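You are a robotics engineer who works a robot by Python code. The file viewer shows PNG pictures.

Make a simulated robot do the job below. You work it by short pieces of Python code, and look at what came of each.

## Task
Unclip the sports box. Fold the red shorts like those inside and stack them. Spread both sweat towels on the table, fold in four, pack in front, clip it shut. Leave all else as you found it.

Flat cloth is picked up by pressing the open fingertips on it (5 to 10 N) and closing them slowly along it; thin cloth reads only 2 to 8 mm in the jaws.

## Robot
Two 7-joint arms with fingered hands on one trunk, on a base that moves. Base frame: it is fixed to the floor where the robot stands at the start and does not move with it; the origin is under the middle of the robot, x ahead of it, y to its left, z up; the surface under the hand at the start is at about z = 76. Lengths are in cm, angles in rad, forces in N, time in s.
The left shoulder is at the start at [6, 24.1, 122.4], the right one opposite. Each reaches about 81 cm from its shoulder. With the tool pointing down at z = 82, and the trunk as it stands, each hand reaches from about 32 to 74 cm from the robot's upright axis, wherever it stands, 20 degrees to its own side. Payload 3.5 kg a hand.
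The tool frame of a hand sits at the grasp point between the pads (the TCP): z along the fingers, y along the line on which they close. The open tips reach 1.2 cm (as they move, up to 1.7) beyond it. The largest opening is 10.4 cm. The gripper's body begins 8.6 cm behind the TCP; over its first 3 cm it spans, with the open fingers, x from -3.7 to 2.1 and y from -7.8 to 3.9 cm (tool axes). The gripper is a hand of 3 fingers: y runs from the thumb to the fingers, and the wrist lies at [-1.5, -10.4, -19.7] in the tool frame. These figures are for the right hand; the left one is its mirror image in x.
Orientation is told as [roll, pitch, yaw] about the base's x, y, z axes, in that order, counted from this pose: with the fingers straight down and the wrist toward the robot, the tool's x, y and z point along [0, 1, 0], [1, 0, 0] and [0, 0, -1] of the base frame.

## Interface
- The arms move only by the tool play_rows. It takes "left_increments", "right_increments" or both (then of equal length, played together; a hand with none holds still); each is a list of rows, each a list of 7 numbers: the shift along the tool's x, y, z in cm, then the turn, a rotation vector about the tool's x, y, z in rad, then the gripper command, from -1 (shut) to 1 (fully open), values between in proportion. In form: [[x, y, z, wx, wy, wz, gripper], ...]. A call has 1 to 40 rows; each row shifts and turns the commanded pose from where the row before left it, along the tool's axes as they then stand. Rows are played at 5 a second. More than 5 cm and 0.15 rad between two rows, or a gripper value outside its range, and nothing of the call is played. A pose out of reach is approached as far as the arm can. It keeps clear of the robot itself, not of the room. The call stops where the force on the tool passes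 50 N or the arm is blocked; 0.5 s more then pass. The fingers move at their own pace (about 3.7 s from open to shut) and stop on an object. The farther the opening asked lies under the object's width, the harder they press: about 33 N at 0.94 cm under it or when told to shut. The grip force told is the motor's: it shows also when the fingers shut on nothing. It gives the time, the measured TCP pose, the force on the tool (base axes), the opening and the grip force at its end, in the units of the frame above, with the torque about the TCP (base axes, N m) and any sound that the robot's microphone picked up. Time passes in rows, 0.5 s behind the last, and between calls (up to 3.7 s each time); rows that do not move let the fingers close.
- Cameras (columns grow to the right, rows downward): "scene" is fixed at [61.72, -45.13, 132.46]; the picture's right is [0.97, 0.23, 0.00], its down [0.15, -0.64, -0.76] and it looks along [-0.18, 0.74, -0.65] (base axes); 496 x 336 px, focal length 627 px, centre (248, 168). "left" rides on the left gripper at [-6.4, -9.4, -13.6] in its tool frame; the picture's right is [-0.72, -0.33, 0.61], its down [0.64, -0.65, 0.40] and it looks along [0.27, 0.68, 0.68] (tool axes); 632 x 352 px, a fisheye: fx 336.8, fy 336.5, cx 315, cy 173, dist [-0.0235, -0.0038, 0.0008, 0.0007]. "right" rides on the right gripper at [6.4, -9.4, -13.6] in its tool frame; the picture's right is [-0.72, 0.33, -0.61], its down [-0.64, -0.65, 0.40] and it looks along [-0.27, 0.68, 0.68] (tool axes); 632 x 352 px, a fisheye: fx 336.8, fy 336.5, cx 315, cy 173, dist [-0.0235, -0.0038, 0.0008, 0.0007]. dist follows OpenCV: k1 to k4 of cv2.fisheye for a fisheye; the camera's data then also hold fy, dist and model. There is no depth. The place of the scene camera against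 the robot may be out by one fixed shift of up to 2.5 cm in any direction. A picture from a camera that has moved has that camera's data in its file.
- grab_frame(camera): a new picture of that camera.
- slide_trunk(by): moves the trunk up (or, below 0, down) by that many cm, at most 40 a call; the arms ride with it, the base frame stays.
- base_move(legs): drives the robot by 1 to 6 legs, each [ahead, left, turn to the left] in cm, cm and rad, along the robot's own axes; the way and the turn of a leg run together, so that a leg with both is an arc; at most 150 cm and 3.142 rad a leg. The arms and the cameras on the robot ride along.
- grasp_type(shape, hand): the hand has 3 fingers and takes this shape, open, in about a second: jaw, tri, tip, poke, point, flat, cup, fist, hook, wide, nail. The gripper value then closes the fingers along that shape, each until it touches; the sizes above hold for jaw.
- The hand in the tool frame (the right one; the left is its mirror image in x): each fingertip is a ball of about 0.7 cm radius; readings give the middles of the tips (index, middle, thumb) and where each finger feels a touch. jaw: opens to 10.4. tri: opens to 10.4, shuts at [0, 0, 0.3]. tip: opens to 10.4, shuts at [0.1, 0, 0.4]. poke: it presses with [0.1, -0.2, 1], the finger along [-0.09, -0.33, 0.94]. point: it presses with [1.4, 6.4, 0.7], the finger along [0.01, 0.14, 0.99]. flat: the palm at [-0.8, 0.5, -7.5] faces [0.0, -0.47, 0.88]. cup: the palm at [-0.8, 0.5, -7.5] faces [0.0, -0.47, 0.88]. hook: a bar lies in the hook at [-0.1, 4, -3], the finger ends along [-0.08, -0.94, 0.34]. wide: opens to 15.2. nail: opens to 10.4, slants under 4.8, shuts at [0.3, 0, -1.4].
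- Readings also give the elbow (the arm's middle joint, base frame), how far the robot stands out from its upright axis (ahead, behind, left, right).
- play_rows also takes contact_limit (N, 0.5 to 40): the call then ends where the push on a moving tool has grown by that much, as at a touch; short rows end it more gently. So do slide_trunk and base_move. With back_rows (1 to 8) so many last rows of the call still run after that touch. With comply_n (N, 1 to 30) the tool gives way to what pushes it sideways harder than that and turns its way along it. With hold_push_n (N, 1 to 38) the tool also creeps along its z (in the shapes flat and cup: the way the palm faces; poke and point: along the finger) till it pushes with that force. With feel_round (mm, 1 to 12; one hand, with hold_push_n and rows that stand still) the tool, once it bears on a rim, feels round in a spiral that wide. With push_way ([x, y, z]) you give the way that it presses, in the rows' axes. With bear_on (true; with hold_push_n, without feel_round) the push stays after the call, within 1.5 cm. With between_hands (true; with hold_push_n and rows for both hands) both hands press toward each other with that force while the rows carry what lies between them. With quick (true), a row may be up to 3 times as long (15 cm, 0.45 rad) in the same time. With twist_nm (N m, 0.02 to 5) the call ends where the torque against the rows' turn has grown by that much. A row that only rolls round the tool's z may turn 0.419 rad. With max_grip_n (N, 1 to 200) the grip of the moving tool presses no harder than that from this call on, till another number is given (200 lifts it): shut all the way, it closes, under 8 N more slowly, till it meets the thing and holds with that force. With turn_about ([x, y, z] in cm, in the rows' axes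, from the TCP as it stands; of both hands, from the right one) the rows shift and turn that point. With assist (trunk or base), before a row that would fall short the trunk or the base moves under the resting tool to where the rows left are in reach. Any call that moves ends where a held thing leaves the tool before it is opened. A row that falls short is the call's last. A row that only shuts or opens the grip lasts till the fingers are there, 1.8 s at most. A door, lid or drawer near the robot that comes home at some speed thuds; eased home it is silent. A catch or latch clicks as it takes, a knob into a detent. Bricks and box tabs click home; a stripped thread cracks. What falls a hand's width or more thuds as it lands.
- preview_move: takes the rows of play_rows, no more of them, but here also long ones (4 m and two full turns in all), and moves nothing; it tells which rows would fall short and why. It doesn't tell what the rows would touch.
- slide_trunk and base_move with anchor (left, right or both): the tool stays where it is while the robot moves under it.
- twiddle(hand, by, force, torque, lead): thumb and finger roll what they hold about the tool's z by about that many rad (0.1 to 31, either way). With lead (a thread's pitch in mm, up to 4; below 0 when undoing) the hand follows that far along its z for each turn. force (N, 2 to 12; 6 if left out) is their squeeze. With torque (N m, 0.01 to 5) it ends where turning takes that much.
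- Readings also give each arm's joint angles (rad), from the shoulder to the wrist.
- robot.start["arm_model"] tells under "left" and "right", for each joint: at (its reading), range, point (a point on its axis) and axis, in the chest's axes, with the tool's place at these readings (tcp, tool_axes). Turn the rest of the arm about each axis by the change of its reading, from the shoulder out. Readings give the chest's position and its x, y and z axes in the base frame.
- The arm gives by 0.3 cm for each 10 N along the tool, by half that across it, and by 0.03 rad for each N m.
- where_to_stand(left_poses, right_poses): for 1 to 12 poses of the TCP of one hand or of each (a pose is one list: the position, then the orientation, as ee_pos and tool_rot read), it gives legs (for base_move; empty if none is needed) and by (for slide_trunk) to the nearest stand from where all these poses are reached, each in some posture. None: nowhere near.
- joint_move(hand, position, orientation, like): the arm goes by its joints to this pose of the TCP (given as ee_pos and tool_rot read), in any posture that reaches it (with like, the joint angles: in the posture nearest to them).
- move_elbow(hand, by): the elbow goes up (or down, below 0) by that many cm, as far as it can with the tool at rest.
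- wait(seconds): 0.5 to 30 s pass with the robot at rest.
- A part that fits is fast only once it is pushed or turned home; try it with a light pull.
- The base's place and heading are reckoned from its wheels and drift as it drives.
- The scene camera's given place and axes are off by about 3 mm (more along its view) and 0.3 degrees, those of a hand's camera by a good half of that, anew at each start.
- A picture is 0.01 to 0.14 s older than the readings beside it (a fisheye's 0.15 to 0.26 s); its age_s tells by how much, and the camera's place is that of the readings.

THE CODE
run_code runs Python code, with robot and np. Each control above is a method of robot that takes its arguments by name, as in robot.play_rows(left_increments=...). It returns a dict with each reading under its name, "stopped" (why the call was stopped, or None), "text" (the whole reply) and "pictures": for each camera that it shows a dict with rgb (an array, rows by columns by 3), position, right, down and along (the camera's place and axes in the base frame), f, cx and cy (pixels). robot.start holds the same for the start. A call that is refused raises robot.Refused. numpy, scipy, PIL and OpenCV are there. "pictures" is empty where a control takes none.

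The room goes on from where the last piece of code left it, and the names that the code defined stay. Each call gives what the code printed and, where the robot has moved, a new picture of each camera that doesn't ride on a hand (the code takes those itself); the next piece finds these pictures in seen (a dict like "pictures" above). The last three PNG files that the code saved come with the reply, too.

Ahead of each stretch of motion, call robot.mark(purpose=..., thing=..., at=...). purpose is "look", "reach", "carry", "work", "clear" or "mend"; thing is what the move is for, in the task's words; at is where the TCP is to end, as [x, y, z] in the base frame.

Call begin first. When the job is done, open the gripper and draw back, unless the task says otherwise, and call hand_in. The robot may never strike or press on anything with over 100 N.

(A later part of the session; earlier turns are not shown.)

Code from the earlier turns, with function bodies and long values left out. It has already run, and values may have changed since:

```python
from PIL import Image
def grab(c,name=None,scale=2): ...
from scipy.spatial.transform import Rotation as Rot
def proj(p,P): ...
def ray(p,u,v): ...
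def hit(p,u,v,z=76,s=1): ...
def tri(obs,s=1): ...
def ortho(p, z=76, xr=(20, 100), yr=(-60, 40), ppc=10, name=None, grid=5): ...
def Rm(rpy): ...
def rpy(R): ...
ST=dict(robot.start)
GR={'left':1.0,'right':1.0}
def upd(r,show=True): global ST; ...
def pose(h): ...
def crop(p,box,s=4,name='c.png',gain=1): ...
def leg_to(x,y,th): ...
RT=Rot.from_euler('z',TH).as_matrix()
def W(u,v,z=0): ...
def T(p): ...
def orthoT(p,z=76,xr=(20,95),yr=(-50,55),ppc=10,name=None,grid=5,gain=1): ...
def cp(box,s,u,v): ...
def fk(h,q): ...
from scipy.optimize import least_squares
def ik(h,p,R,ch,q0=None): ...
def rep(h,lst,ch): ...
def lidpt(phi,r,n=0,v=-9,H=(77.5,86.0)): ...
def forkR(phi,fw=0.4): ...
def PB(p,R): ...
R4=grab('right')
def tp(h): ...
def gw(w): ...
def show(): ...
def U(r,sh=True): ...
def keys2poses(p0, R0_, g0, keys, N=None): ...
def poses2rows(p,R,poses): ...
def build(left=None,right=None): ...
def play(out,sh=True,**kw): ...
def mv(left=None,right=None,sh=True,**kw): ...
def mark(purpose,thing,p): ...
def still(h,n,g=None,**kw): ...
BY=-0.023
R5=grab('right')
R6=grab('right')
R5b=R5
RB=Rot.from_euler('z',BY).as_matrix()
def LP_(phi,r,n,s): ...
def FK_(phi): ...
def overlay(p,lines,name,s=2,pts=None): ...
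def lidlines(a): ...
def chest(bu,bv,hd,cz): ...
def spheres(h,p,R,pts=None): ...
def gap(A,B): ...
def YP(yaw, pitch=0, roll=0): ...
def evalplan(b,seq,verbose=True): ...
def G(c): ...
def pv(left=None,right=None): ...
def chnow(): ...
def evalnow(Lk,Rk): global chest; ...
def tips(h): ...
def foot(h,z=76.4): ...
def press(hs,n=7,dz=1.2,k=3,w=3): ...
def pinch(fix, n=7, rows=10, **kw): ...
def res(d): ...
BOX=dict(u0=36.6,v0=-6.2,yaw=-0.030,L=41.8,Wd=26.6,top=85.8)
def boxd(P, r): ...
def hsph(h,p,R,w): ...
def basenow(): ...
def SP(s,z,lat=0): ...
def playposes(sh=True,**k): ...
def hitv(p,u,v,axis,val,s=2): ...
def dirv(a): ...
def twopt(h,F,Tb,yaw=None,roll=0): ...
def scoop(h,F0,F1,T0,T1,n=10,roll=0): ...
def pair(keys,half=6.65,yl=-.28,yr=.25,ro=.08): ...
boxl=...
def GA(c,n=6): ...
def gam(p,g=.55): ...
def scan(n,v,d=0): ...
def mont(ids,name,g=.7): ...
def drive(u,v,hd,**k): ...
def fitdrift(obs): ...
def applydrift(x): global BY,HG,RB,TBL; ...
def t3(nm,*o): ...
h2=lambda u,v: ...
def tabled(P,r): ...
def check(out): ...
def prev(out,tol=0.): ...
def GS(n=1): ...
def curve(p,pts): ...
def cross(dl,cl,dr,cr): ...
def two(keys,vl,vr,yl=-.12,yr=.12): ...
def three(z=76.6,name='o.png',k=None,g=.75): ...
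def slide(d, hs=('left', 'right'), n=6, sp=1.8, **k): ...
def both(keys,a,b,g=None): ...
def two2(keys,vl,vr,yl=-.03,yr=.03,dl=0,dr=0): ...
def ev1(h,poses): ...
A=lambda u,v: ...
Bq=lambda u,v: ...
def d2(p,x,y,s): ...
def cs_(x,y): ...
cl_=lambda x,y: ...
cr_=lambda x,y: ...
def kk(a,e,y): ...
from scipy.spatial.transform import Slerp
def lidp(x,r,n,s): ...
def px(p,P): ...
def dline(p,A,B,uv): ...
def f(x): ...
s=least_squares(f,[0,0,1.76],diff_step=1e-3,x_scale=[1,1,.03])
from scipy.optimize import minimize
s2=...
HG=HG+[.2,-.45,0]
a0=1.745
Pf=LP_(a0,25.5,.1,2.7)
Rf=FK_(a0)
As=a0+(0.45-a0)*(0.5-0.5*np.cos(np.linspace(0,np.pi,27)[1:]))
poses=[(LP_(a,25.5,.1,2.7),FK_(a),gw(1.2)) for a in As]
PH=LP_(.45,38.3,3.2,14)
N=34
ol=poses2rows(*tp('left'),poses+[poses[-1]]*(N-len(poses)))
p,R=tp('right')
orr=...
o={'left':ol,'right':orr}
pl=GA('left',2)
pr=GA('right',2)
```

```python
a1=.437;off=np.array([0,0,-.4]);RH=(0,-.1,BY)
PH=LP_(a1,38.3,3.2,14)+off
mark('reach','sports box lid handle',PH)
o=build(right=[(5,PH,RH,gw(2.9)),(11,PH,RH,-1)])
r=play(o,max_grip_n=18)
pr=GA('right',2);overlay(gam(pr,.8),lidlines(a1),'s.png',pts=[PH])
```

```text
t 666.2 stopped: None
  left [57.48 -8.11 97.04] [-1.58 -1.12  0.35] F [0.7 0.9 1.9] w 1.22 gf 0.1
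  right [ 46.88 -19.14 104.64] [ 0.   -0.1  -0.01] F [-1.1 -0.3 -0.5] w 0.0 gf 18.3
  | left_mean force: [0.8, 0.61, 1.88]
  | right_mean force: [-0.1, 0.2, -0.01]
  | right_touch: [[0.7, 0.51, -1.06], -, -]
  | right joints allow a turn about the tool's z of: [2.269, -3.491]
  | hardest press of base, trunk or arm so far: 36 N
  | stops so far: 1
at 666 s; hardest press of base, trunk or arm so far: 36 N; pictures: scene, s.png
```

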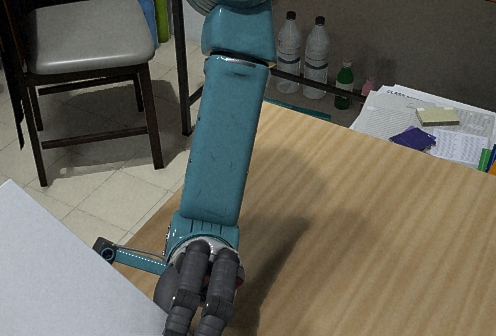

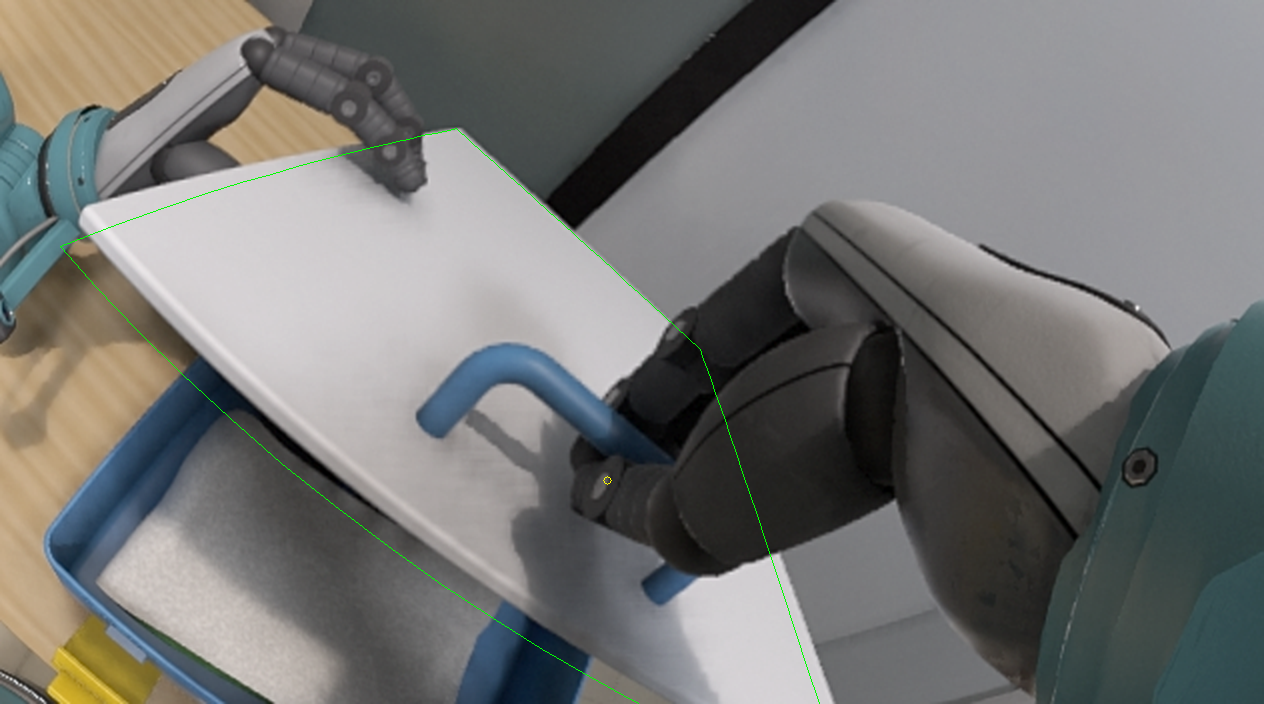

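```python
mark('work','sports box lid',(41.6,-19.2,87.65))
pR,RR=tp('right');pL,RL=tp('left')
N=32;As=0.47*(0.5+0.5*np.cos(np.linspace(0,np.pi,N-6+1)[1:]))
o0=pR-LP_(.47,38.3,3.2,14);print(o0)
rp=[(pR,RR,-1)]*6+[(LP_(a,38.3,3.2,14)+o0*(a/.47)+np.array([-.4,0,-1.4])*(1-a/.47),RR,-1) for a in As]
Rb=Rm([0,0,-.6]);sl=Slerp([0,1],Rot.from_matrix([RL,Rb]))
lp=keys2poses(pL,RL,GR['left'],[(2,pL,RL,gw(3)),(7,pL-6.5*RL[:,2],RL,gw(3)),(19,(56.5,1.5,99.5),sl(.55).as_matrix(),gw(3)),(N,(58.5,-9,93),Rb,gw(3))],N)
o={'left':poses2rows(pL,RL,lp),'right':poses2rows(pR,RR,rp)}
for h in o: print(h,max(np.linalg.norm(x[:3]) for x in o[h]),max(np.linalg.norm(x[3:6]) for x in o[h]))
# left hand against the moving lid
dm=[]
for (p,R,g),a in zip(lp,[.47]*6+list(As)):
    P,rad=hsph('left',p,R,3);Q=(P-HG)@RB;r_=-Q[:,0]*np.cos(a)+Q[:,2]*np.sin(a);n_=Q[:,0]*np.sin(a)+Q[:,2]*np.cos(a);s_=-Q[:,1]
    Z=np.stack([r_,n_,s_],1);dm.append((np.linalg.norm(np.maximum(np.maximum([0,-.1,0]-Z,Z-[42.4,.3,27.5]),0),axis=1)-rad).min())
print(np.round(dm,1))
ok=prev(o,-1)
```

```text
[-0.66063264  0.08144686 -1.45856325]
left 1.808522904720732 0.09702194976303287
right 1.0806464911321507 0.0
[0.7 0.7 0.6 0.4 0.3 1.5 2.4 2.9 3.4 3.9 4.4 4.7 5.1 5.5 6.1 6.7 7.3 8.
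 8.6 9.1 9.5 9.7 9.8 9.7 9.5 9.2 8.7 8.2 7.6 7.1 6.5 5.7]
CHECK left box 6.0 (row 0 part 10) table 5.9 (row 6 part 13); right box 2.4 (row 31 part 2) table 13.1 (row 31 part 5);  hands 10.8 (row 31)
PREVIEW 32 every row is in reach
at 666 s; hardest press of base, trunk or arm so far: 36 N; pictures: scene
```

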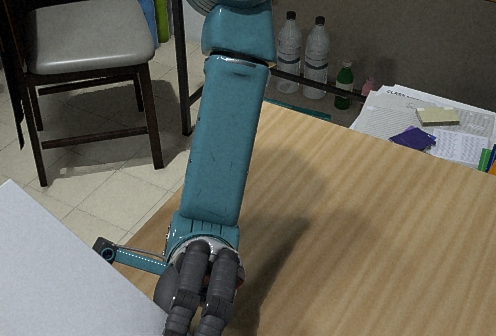

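```python
r=play(o)
print(r['text'][-400:])
pl=GA('left',3);pr=GA('right',3)
overlay(gam(pl,.8),lidlines(0),'h.png');overlay(gam(pr,.8),lidlines(0),'s.png')
```

```text
t 675.6 stopped: stopped in row 32 (right hand): the held thing left the tool; the commanded pose is now the measured one
  left [58.54 -9.03 92.99] [-0.  -0.  -0.6] F [0.3 0.3 0.6] w 2.96 gf 0.0
  right [ 41.48 -19.24  87.61] [ 0.   -0.1  -0.01] F [-1.1  0.4  0.1] w 0.0 gf 18.1
  | left joints allow a turn about the tool's z of: [2.094, -1.92]
  | right joints allow a turn about the tool's z of: [1.047, -3.491]
  | hardest press of base, trunk or arm so far: 36 N
  | stops so far: 1
  | stopped in row 32 (right hand): the held thing left the tool; the commanded pose is now the measured one
wn, up): [-34.4, 41.0]
robot x, y, heading: [2.13, -2.77, -0.706]
stands out: [60.0, 24.0, 42.0, 39.0]
chest position: [4.7, -5.16, 125.03]
chest axes: [[0.7571, -0.6465, -0.0945], [0.6494, 0.7605, 0.0], [0.0718, -0.0614, 0.9955]]
hardest press of base, trunk or arm so far: 36 N
stops so far: 1
stopped in row 32 (right hand): the held thing left the tool; the commanded pose is now the measured one
at 676 s; hardest press of base, trunk or arm so far: 36 N; pictures: scene, h.png, s.png
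```

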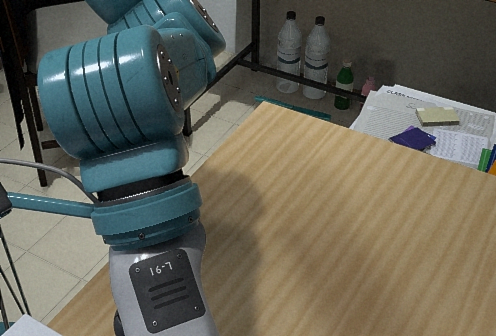

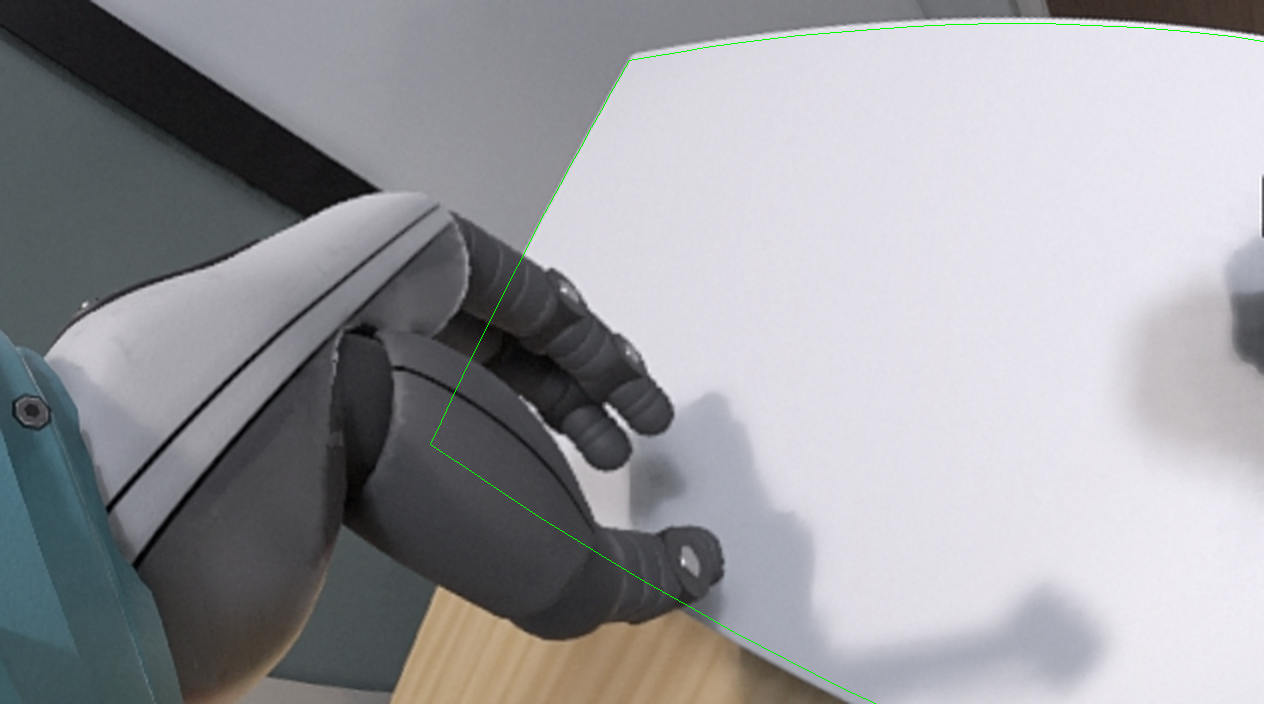

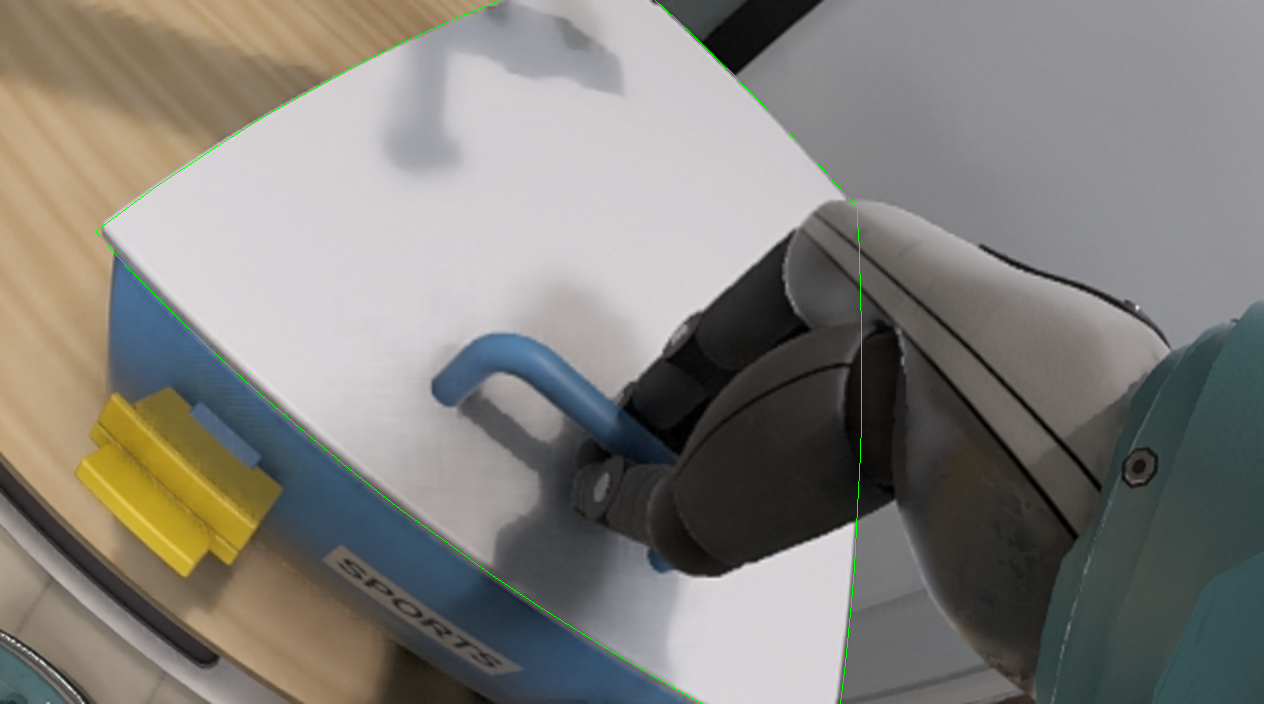

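```python
mark('reach','sports box clip',(34,-27.5,87))
pR,RR=tp('right')
o=build(right=[(6,pR+[.3,0,0],RR,gw(3.2)),(9,pR+[.2,0,5],RR,gw(4.5)),(16,(34,-27.6,93),(0,-.3,-.2),gw(4.5))],left=[(9,None,None,None),(16,(57.5,-12.5,87.9),(0,0,-.6),gw(3))])
if prev(o,-1): r=play(o)
pl=GA('left',3);pr=GA('right',5)
overlay(gam(pr,.8),lidlines(0),'s.png')
k=dict(xr=(28,48),yr=(-35,-2),ppc=30)
Image.fromarray(orthoT(gam(pr,.8),86.2,**k)).save('o.png')
```

```text
CHECK left box 5.2 (row 14 part 2) table 13.6 (row 15 part 5); right box 1.1 (row 5 part 2) table 12.9 (row 5 part 5);  hands 8.3 (row 8)
PREVIEW 16 every row is in reach
t 679.3 stopped: None
  left [ 57.49 -12.46  87.93] [-0.  -0.  -0.6] F [-0.3  0.7  0.5] w 2.96 gf 0.0
  right [ 34.08 -27.63  93.09] [-0.   -0.3  -0.19] F [ 1.  -0.8 -0.4] w 4.29 gf 0.0
  | left joints allow a turn about the tool's z of: [1.92, -2.094]
  | right joints allow a turn about the tool's z of: [1.222, -5.411]
  | hardest press of base, trunk or arm so far: 36 N
  | stops so far: 1
at 679 s; hardest press of base, trunk or arm so far: 36 N; pictures: scene, s.png, o.png
```

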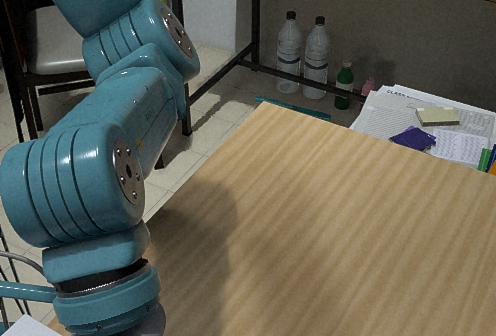

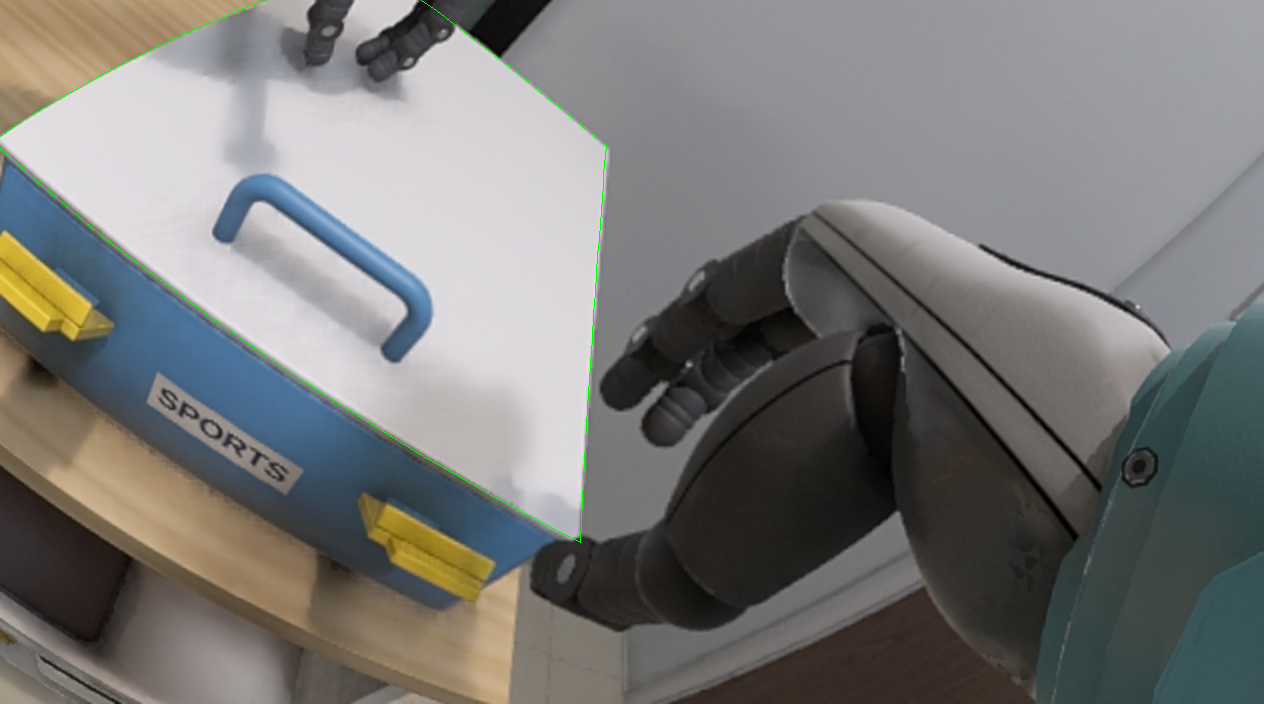

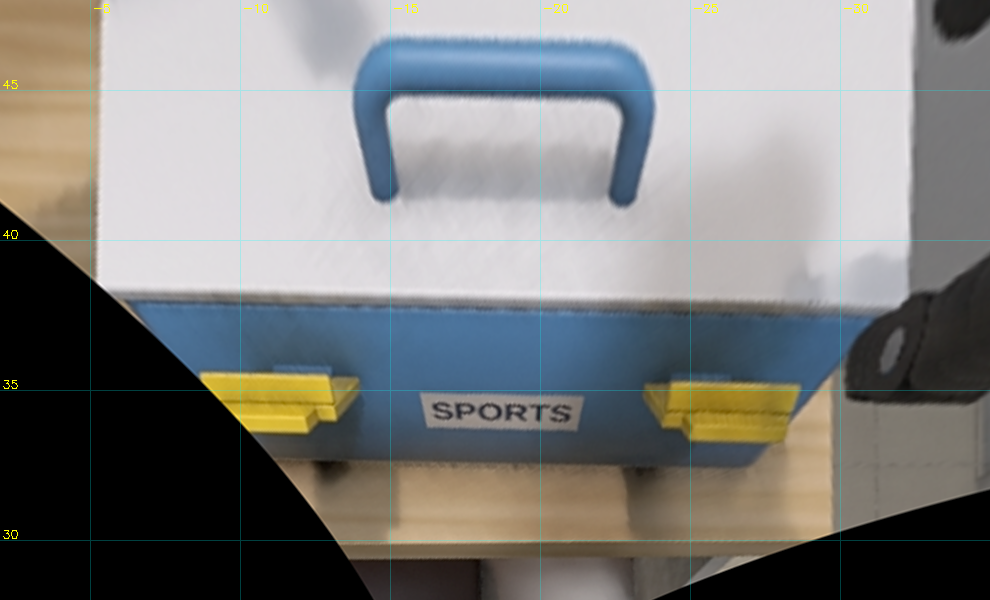

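```python
print(T(pr['position']).round(1))
for nm,x,y,z in (('Rplate bot L',362,493,82.5),('Lplate bot R',114,323,82.5),('Rhook tip L',384,503,86.2),('Rhook tip R',494,561,86.2),('Rtab L',388,560,86.2),('Rtab R',474,601,86.2),('Ltab R',52,332,86.2),('Lhook R',94,307,86.2)):
    print(nm,T(hit(*d2(pr,x,y,2),z)).round(1))
def clip_pose(hu,v,th,yaw,pit=-.33,w=4.5,r=4.7):
    c=np.array([hu-r*np.sin(th)-.87*np.cos(th),v,82.5+r*np.cos(th)-.87*np.sin(th)])
    R=Rm([0,pit,yaw]);return c-R@np.array([0,-(w/2+.7),.3]),R
for hu,v,yw in ((37.3,-26.5,-.15),(37.6,-10.7,.45)):
    P=[clip_pose(hu-1,v,.8,yw)]+[clip_pose(hu,v,t,yw) for t in (.8,.6,.4,.2,0)]
    for p,R in P:
        S,rad=hsph('right',p,R,4.5)
        hb=np.array([[41.7,y,89.1] for y in np.linspace(-14.7,-22.7,17)]+[[41.7,y,z] for y in (-14.7,-22.7) for z in (87,88)])
        print(p.round(1),S[0].round(1),S[2].round(1),'handle',(np.linalg.norm(S[:,None]-hb[None],axis=2)-rad[:,None]-.55).min().round(1),'lid',(S[[0,1,3,4],2]-rad[[0,1,3,4]]-86.2).min().round(1))
    o=build(right=[(8,P[0][0]+[0,0,6],P[0][1],None),(12,*P[0],None)]+[(14+2*i,*q,None) for i,q in enumerate(P[1:])])
    prev(o,-9)
```

```text
[ 22.6 -18.8 103.2]
Rplate bot L [ 37.9 -24.5  82.5]
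Lplate bot R [ 38.2 -12.9  82.5]
Rhook tip L [ 35.2 -24.3  86.2]
Rhook tip R [ 35.2 -28.6  86.2]
Rtab L [ 33.3 -24.9  86.2]
Rtab R [ 33.3 -28.1  86.2]
Ltab R [ 33.8 -12.5  86.2]
Lhook R [ 35.5 -13.1  86.2]
[ 35.  -26.9  86.4] [ 37.9 -26.7  87. ] [ 32.3 -26.5  85.2] handle 4.2 lid 0.1
[ 36.  -26.9  86.4] [ 38.9 -26.7  87. ] [ 33.3 -26.5  85.2] handle 3.6 lid 0.1
[ 36.6 -26.9  87.1] [ 39.6 -26.7  87.8] [ 33.9 -26.5  85.9] handle 3.3 lid 0.8
[ 37.3 -26.9  87.7] [ 40.3 -26.7  88.4] [ 34.7 -26.5  86.5] handle 3.0 lid 1.4
[ 38.2 -26.9  88.2] [ 41.1 -26.7  88.8] [ 35.5 -26.5  86.9] handle 2.8 lid 1.8
[ 39.1 -26.9  88.4] [ 42.1 -26.7  89.1] [ 36.4 -26.5  87.2] handle 2.8 lid 2.1
CHECK right box -0.8 (row 13 part 2) table 10.8 (row 13 part 5);  hands 13.0 (row 21)
PREVIEW 22 every row is in reach
[35.  -9.5 86.4] [37.4 -7.7 87. ] [ 32.6 -10.7  85.2] handle 4.9 lid 0.1
[36.  -9.5 86.4] [38.4 -7.7 87. ] [ 33.6 -10.7  85.2] handle 4.4 lid 0.1
[36.7 -9.5 87.1] [39.  -7.7 87.8] [ 34.2 -10.7  85.9] handle 4.3 lid 0.8
[37.4 -9.5 87.7] [39.7 -7.7 88.4] [ 35.  -10.7  86.5] handle 4.3 lid 1.4
[38.2 -9.5 88.2] [40.6 -7.7 88.8] [ 35.8 -10.7  86.9] handle 4.2 lid 1.8
[39.2 -9.5 88.4] [41.5 -7.7 89.1] [ 36.7 -10.7  87.2] handle 4.2 lid 2.1
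CHECK right box -0.8 (row 12 part 2) table 10.7 (row 13 part 5);  hands 4.3 (row 21)
PREVIEW 22 right hand would fall short: row 5, 6, 7 (row 5: the arm would meet the robot's body; short by 1.5 cm and 0.052 rad; another posture of the arm reaches the last pose; with assist the robot looks for a place from which the rows are in reach)
at 679 s; hardest press of base, trunk or arm so far: 36 N; pictures: scene
```

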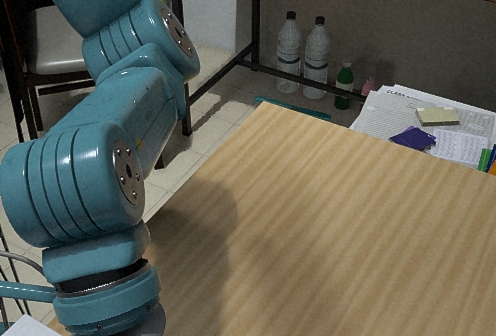

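```python
mark('work','sports box lid',(57.5,-12.5,87.1))
r=play({'left':[[0,0,.25,0,0,0,GR['left']]]*3+[[0,0,0,0,0,0,GR['left']]]*4},hold_push_n=20,bear_on=True)
mark('work','sports box clip',(39.4,-26.9,88.5))
hu,v,yw=37.6,-26.5,-.15;kw_=dict(pit=-.38)
P=[clip_pose(hu-1.3,v,.8,yw,**kw_)]+[clip_pose(hu,v,t,yw,**kw_) for t in (.78,.6,.42,.28)]
o=build(right=[(3,P[0][0]+[-.3,0,3],P[0][1],None),(6,*P[0],None)]+[(8+2*i,*q,None) for i,q in enumerate(P[1:])])
if prev(o,-9): r=play(o)
print([l for l in r['text'].split('\n') if 'sound' in l or 'click' in l])
pr=GA('right',3);overlay(gam(pr,.8),lidlines(0),'s.png')
```

```text
t 681.3 stopped: None
  left [ 57.62 -12.65  87.42] [-0.01 -0.   -0.61] F [-1.9  3.  20.3] w 2.89 gf 0.0
  right [ 33.98 -27.57  93.12] [-0.   -0.3  -0.19] F [ 1.  -0.2 -0.6] w 4.29 gf 0.0
  | left_mean force: [-0.73, 2.98, 21.4]
  | left_still pressing with: 20
  | left_touch: [[-0.95, 2.3, 1.22], -, [-0.28, -2.73, 1.21]]
  | right_mean force: [0.93, -0.53, -0.57]
  | left joints allow a turn about the tool's z of: [1.745, -2.094]
  | hardest press of base, trunk or arm so far: 36 N
  | stops so far: 1
CHECK right box -0.8 (row 6 part 2) table 10.8 (row 7 part 5);  hands 13.7 (row 13)
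PREVIEW 14 every row is in reach
t 685.4 stopped: None
  left [ 57.61 -12.69  87.36] [-0.01 -0.   -0.6 ] F [-1.6  0.9 19.2] w 3.15 gf 0.2
  right [ 38.11 -26.96  88.07] [ 0.01 -0.38 -0.16] F [ 0.8 -0.5 -0.9] w 4.33 gf 0.1
  | left_still pressing with: 20
  | left_touch: [[-1.01, 2.31, 1.21], [1.07, 2.06, 1.2], [-0.53, -2.54, 1.2]]
  | right joints allow a turn about the tool's z of: [1.571, -1.571]
  | hardest press of base, trunk or arm so far: 36 N
  | stops so far: 1
[]
at 685 s; hardest press of base, trunk or arm so far: 36 N; pictures: scene, s.png
```

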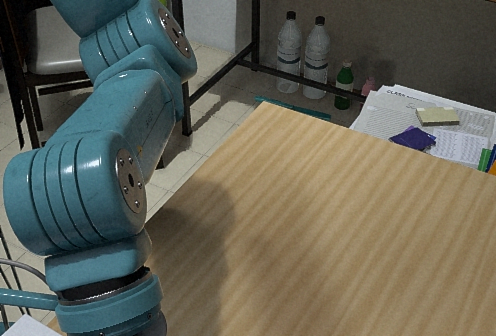

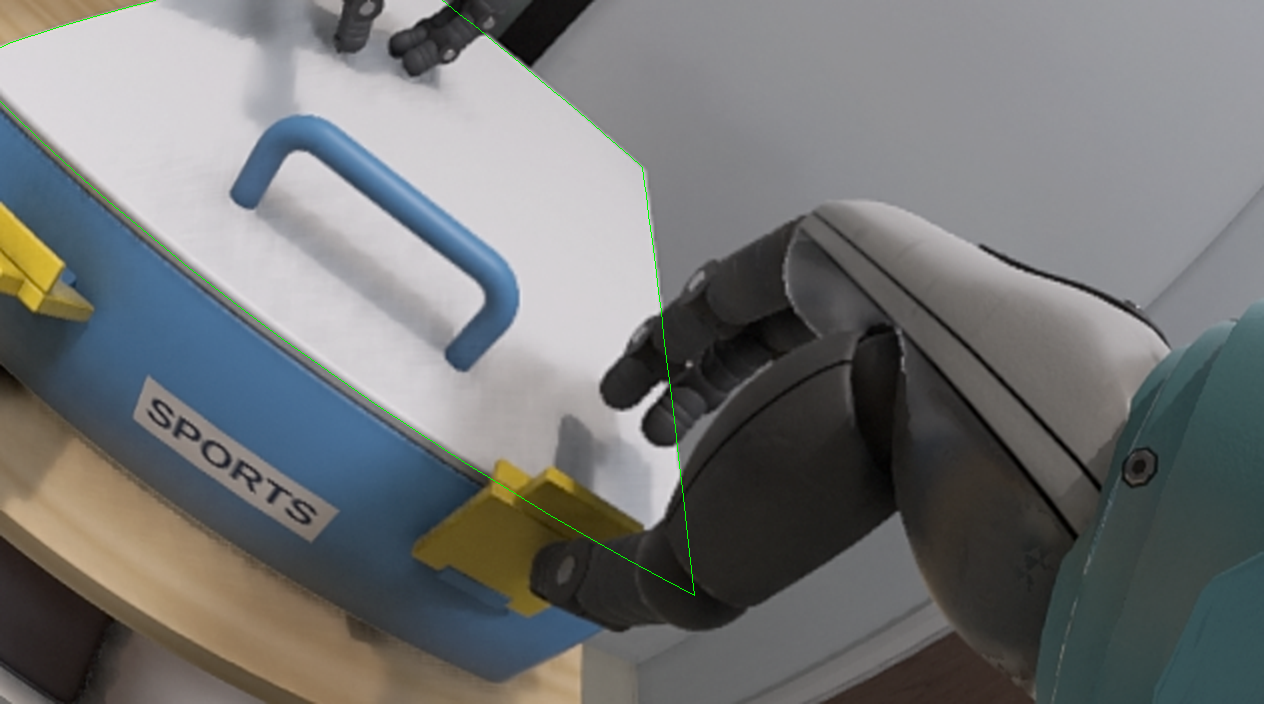

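```python
print(r['text'])
pr=GA('right',8)
Image.fromarray(gam(pr,.8)['rgb'][200:330,180:340]).resize((1280,1040),Image.BICUBIC).save('s.png')
for nm,x,y in (('hook tip L',499,461),('hook back L',493,478),('tab top L',551,467),('plate bot L',413,552)):
    print(nm,[T(hit(*d2(pr,x,y,2),z)).round(1) for z in ((86.6,87) if 'hook' in nm else (88.1,88.5) if 'tab' in nm else (82.5,83))])
print(tips('right').round(1))
```

```text
clock: 685.4
left_ee_pos: [51.75, -28.32, 87.36]
left_tool_rot: [-0.009, -0.005, -0.887]
left_force: [-1.3, 1.3, 19.2]
left_still pressing with: 20
left_ft_torque: [0.12, 0.23, 0.08]
left_gripper_width: 3.15
left_gripper_force: 0.2
left_shape: jaw
left_fingertips: [[-0.62, 2.21, 0.42], [1.06, 2.16, 0.34], [-0.14, -2.21, 0.32]]
left_touch: [[-1.01, 2.31, 1.21], [1.07, 2.06, 1.2], [-0.53, -2.54, 1.2]]
left_joint angles: [0.607, 0.316, -0.621, 1.656, 0.278, -1.3, 0.471]
left_elbow: [39.3, 7.2, 100.6]
right_ee_pos: [29.03, -36.56, 88.07]
right_tool_rot: [0.007, -0.375, -0.44]
right_force: [0.6, -0.7, -0.9]
right_ft_torque: [0.03, -0.05, 0.1]
right_gripper_width: 4.33
right_gripper_force: 0.1
right_shape: jaw
right_fingertips: [[0.59, 3.02, 0.35], [-1.09, 2.89, 0.33], [-0.05, -3.09, 0.39]]
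right_joint angles: [0.627, 0.684, -1.318, 2.166, -0.269, -1.182, 1.267]
right_elbow: [-10.2, -46.3, 103.61]
right joints allow a turn about the tool's z of: [1.571, -1.571]
trunk travel left (down, up): [-34.4, 41.0]
robot x, y, heading: [2.12, -2.77, -0.706]
stands out: [60.0, 24.0, 39.0, 48.0]
chest position: [4.55, -5.08, 125.07]
chest axes: [[0.7572, -0.6466, -0.0929], [0.6494, 0.7605, 0.0003], [0.0705, -0.0605, 0.9957]]
hardest press of base, trunk or arm so far: 36 N
stops so far: 1
hook tip L [array([ 38.2, -24.5,  86.6]), array([ 37.7, -24.3,  87. ])]
hook back L [array([ 37.5, -24.5,  86.6]), array([ 37. , -24.2,  87. ])]
tab top L [array([ 37.3, -25.1,  88.1]), array([ 36.7, -24.9,  88.5])]
plate bot L [array([ 37.4, -24.5,  82.5]), array([ 37. , -24.3,  83. ])]
[[ 41.1 -26.8  88.9]
 [ 40.7 -28.5  88.8]
 [ 35.4 -26.6  86.6]]
at 685 s; hardest press of base, trunk or arm so far: 36 N; pictures: s.png
```

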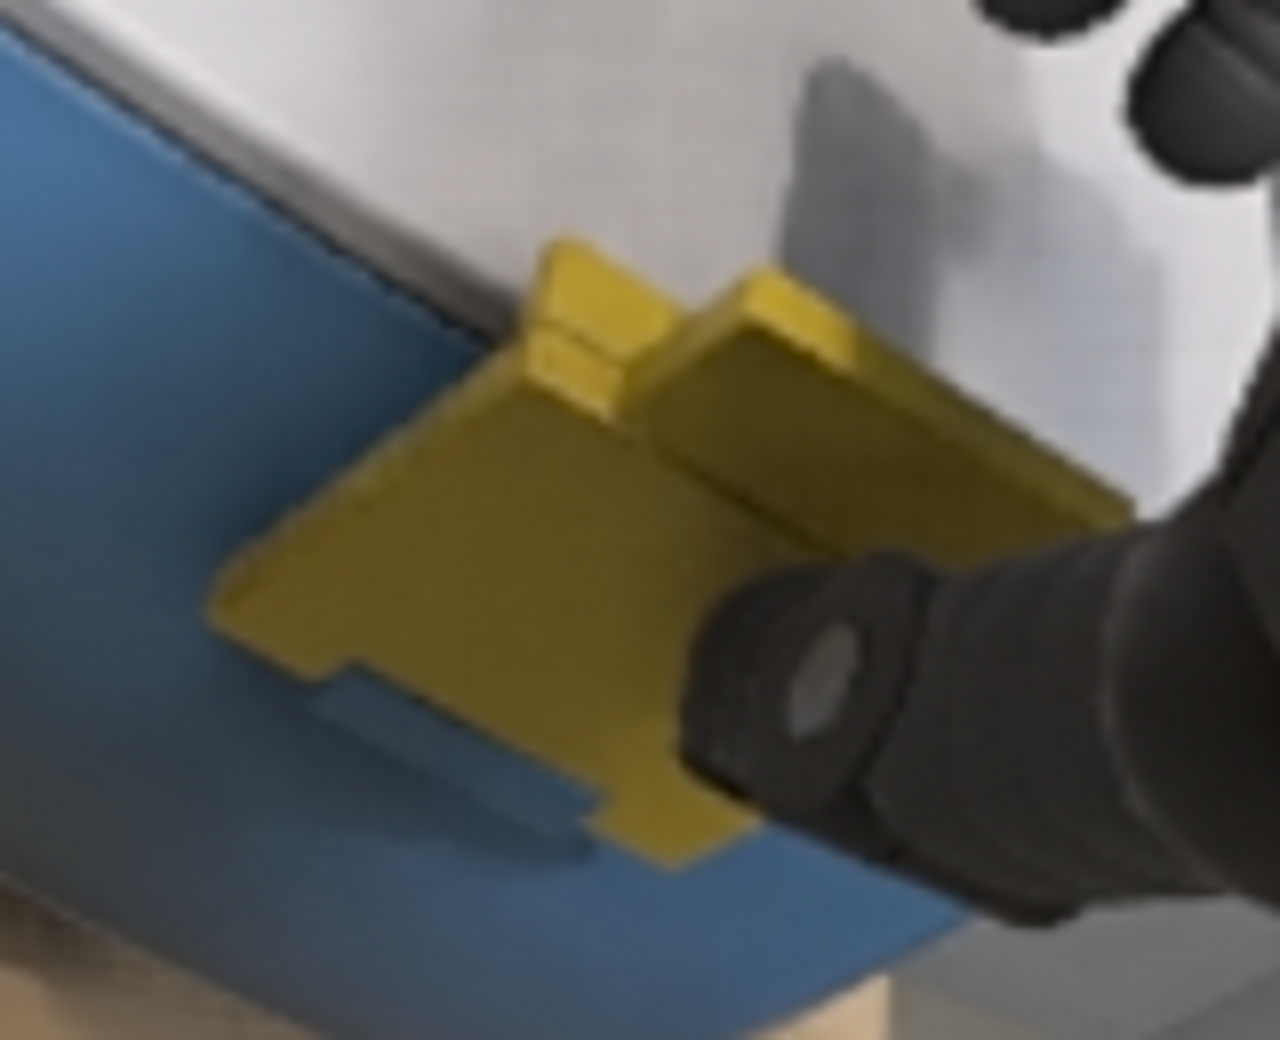

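```python
p,R=tp('right')
o={'right':poses2rows(p,R,[(p+np.array([1.7,0,.2])*i/7,R,GR['right']) for i in range(1,8)])}
r=play(o,contact_limit=22)
print(r['text'][-700:])
print(tips('right').round(1))
pr=GA('right',5)
overlay(gam(pr,.8),lidlines(0),'h.png')
Image.fromarray(gam(pr,.8)['rgb'][200:330,180:340]).resize((1280,1040),Image.BICUBIC).save('s.png')
```

```text
t 687.4 stopped: None
  left [ 57.57 -12.82  87.39] [-0.01 -0.01 -0.6 ] F [ 0.1 -1.6 18.7] w 3.03 gf 0.0
  right [ 39.43 -26.93  88.19] [ 0.01 -0.37 -0.15] F [-8.7 -0.7  1.7] w 4.88 gf 0.1
  | left_still pressing with: 20
  | left_touch: [[-0.95, 2.24, 1.24], -, [-0.29, -2.6, 1.19]]
  | right_touch: [-, -, [-0.17, -3.14, 0.49]]
  | right joints allow a turn about the tool's z of: [1.571, -1.571]
  | hardest press of base, trunk or arm so far: 36 N
  | stops so far: 1
12, 0.19, 0.16]
right_gripper_width: 4.88
right_gripper_force: 0.1
right_shape: jaw
right_fingertips: [[0.59, 3.02, 0.35], [-1.09, 2.89, 0.33], [-0.05, -3.63, 0.29]]
right_touch: [-, -, [-0.17, -3.14, 0.49]]
right_joint angles: [0.653, 0.654, -1.306, 2.128, -0.225, -1.176, 1.243]
right_elbow: [-9.1, -46.3, 103.5]
right joints allow a turn about the tool's z of: [1.571, -1.571]
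trunk travel left (down, up): [-34.4, 41.0]
robot x, y, heading: [2.12, -2.76, -0.706]
stands out: [60.0, 24.0, 39.0, 47.0]
chest position: [4.47, -5.08, 125.07]
chest axes: [[0.7572, -0.6466, -0.0924], [0.6495, 0.7604, 0.0007], [0.0698, -0.0606, 0.9957]]
hardest press of base, trunk or arm so far: 36 N
stops so far: 1
[[ 42.4 -26.8  88.9]
 [ 42.  -28.4  88.9]
 [ 36.2 -26.5  86.6]]
at 687 s; hardest press of base, trunk or arm so far: 36 N; pictures: scene, h.png, s.png
```

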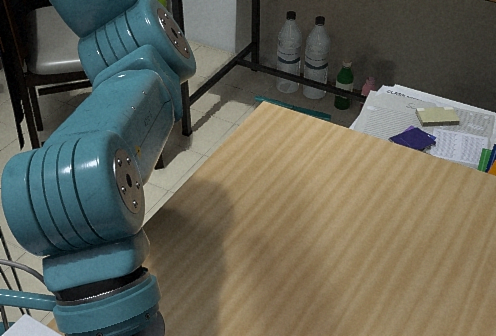

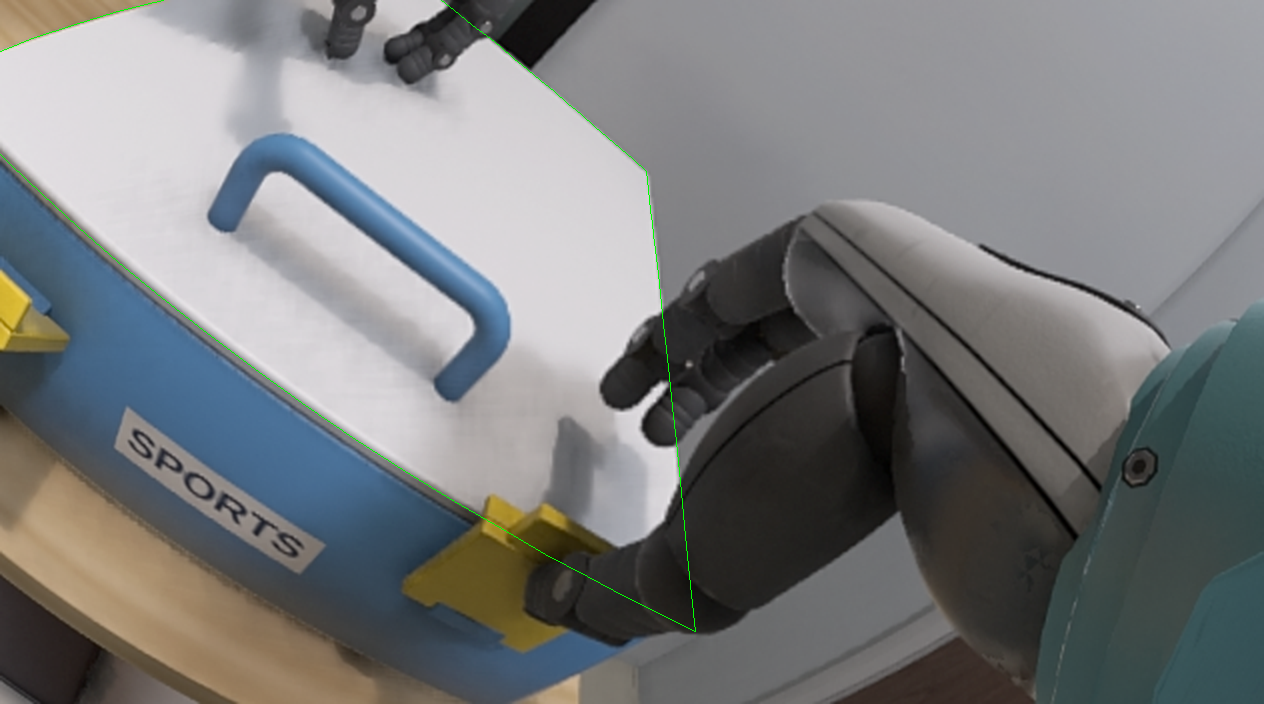

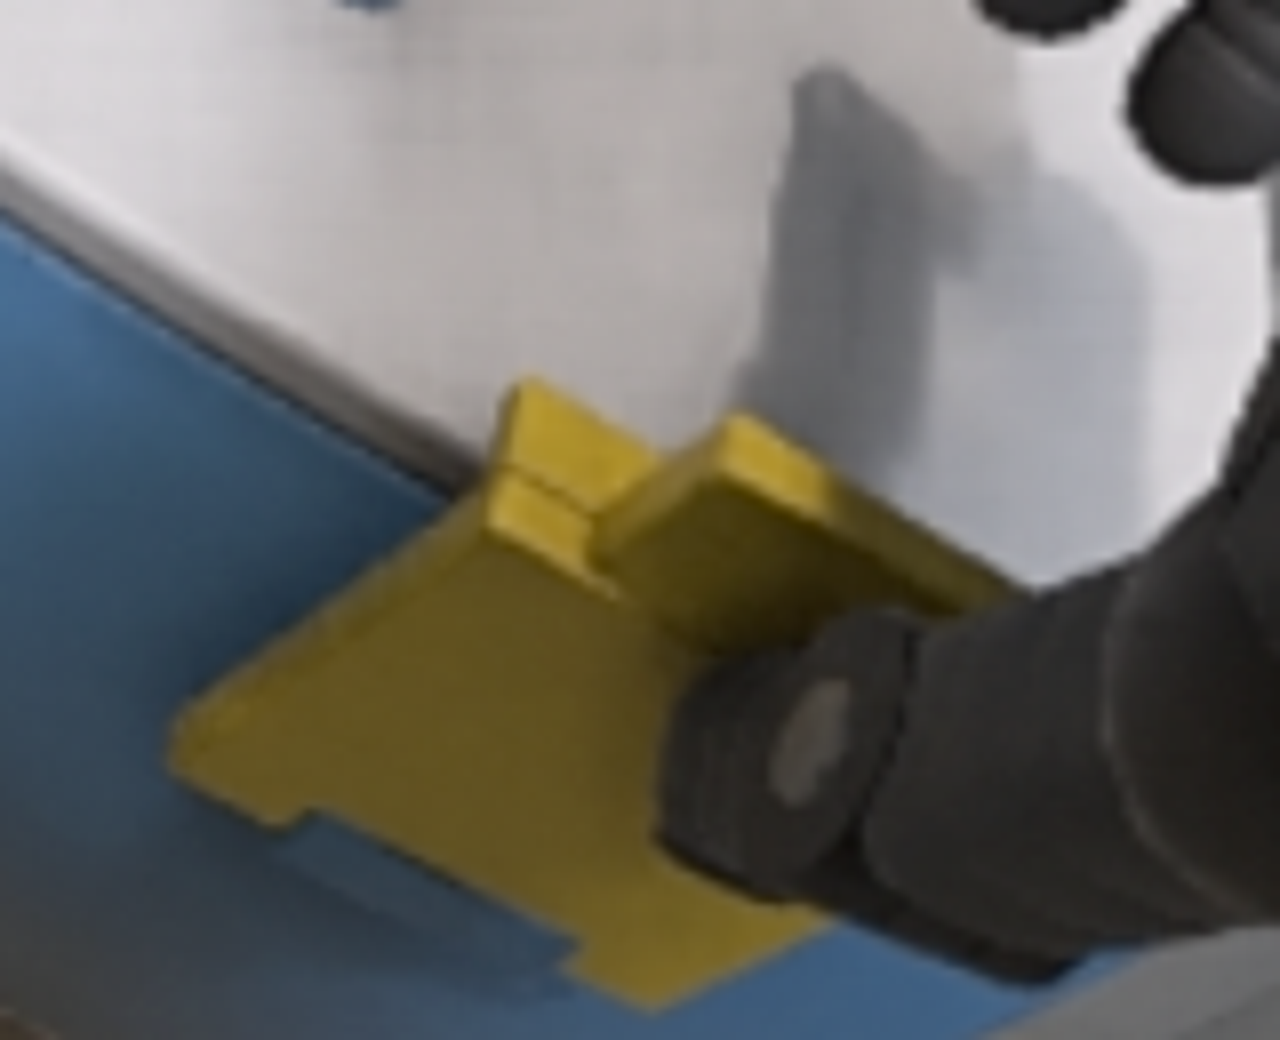

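```python
def onv(p,x,y,v):
    d=RT.T@ray(p,x,y);c=T(p['position']);n=np.array([np.sin(.012),np.cos(.012),0]);t=(np.array([37.5,v,0])-c)@n/(d@n);return c+t*d
cc=lambda x,y:(180+(x+.5)/8-.5,200+(y+.5)/8-.5)
A=onv(pr,*cc(170,762),-24.4);B=onv(pr,*cc(487,527),-24.4);C=onv(pr,*cc(525,375),-24.4);print(A.round(2),B.round(2),C.round(2),'tilt',np.arctan2(A[0]-B[0],B[2]-A[2]))
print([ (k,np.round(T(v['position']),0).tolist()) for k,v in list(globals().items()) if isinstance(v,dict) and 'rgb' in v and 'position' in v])
import os,glob
print(sorted(glob.glob('*.png'),key=os.path.getmtime))
print([k for k in ST if 'sound' in k or 'hear' in k or 'click' in k])
print(robot.start['pictures'].keys())
```

```text
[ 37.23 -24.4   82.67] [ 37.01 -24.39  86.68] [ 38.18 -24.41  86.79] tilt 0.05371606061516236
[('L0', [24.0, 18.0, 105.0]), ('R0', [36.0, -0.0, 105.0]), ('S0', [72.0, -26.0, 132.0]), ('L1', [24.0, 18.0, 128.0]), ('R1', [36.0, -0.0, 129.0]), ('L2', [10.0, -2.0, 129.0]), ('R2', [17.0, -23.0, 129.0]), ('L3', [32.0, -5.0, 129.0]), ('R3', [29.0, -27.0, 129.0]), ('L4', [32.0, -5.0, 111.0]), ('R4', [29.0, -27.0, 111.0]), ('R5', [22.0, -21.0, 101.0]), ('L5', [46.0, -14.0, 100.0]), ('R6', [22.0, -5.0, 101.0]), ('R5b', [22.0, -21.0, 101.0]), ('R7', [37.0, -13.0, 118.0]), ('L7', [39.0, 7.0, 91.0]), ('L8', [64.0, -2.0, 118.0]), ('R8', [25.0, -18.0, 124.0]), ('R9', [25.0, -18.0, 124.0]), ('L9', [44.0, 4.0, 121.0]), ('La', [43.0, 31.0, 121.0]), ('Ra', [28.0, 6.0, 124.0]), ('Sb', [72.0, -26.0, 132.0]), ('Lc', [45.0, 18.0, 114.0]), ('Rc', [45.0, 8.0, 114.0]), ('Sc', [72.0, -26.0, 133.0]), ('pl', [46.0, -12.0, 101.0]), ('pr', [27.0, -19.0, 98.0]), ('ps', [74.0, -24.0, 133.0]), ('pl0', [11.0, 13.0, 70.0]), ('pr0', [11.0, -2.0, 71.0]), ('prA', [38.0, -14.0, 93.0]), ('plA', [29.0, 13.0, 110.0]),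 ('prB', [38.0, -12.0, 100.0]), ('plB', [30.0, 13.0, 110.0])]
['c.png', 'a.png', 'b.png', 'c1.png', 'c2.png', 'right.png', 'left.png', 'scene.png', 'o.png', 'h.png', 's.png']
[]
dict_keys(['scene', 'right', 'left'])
at 687 s; hardest press of base, trunk or arm so far: 36 N; pictures: none, as the robot has not moved
```

```python
Image.fromarray(np.vstack([gam(p,.8)['rgb'] for p in (R5,R6)])).resize((1264,1408),Image.LANCZOS).save('h.png')
Image.fromarray(np.vstack([gam(p,.8)['rgb'] for p in (R4,R5b)])).resize((1264,1408),Image.LANCZOS).save('s.png')
```

```text
at 687 s; hardest press of base, trunk or arm so far: 36 N; pictures: h.png, s.png
```

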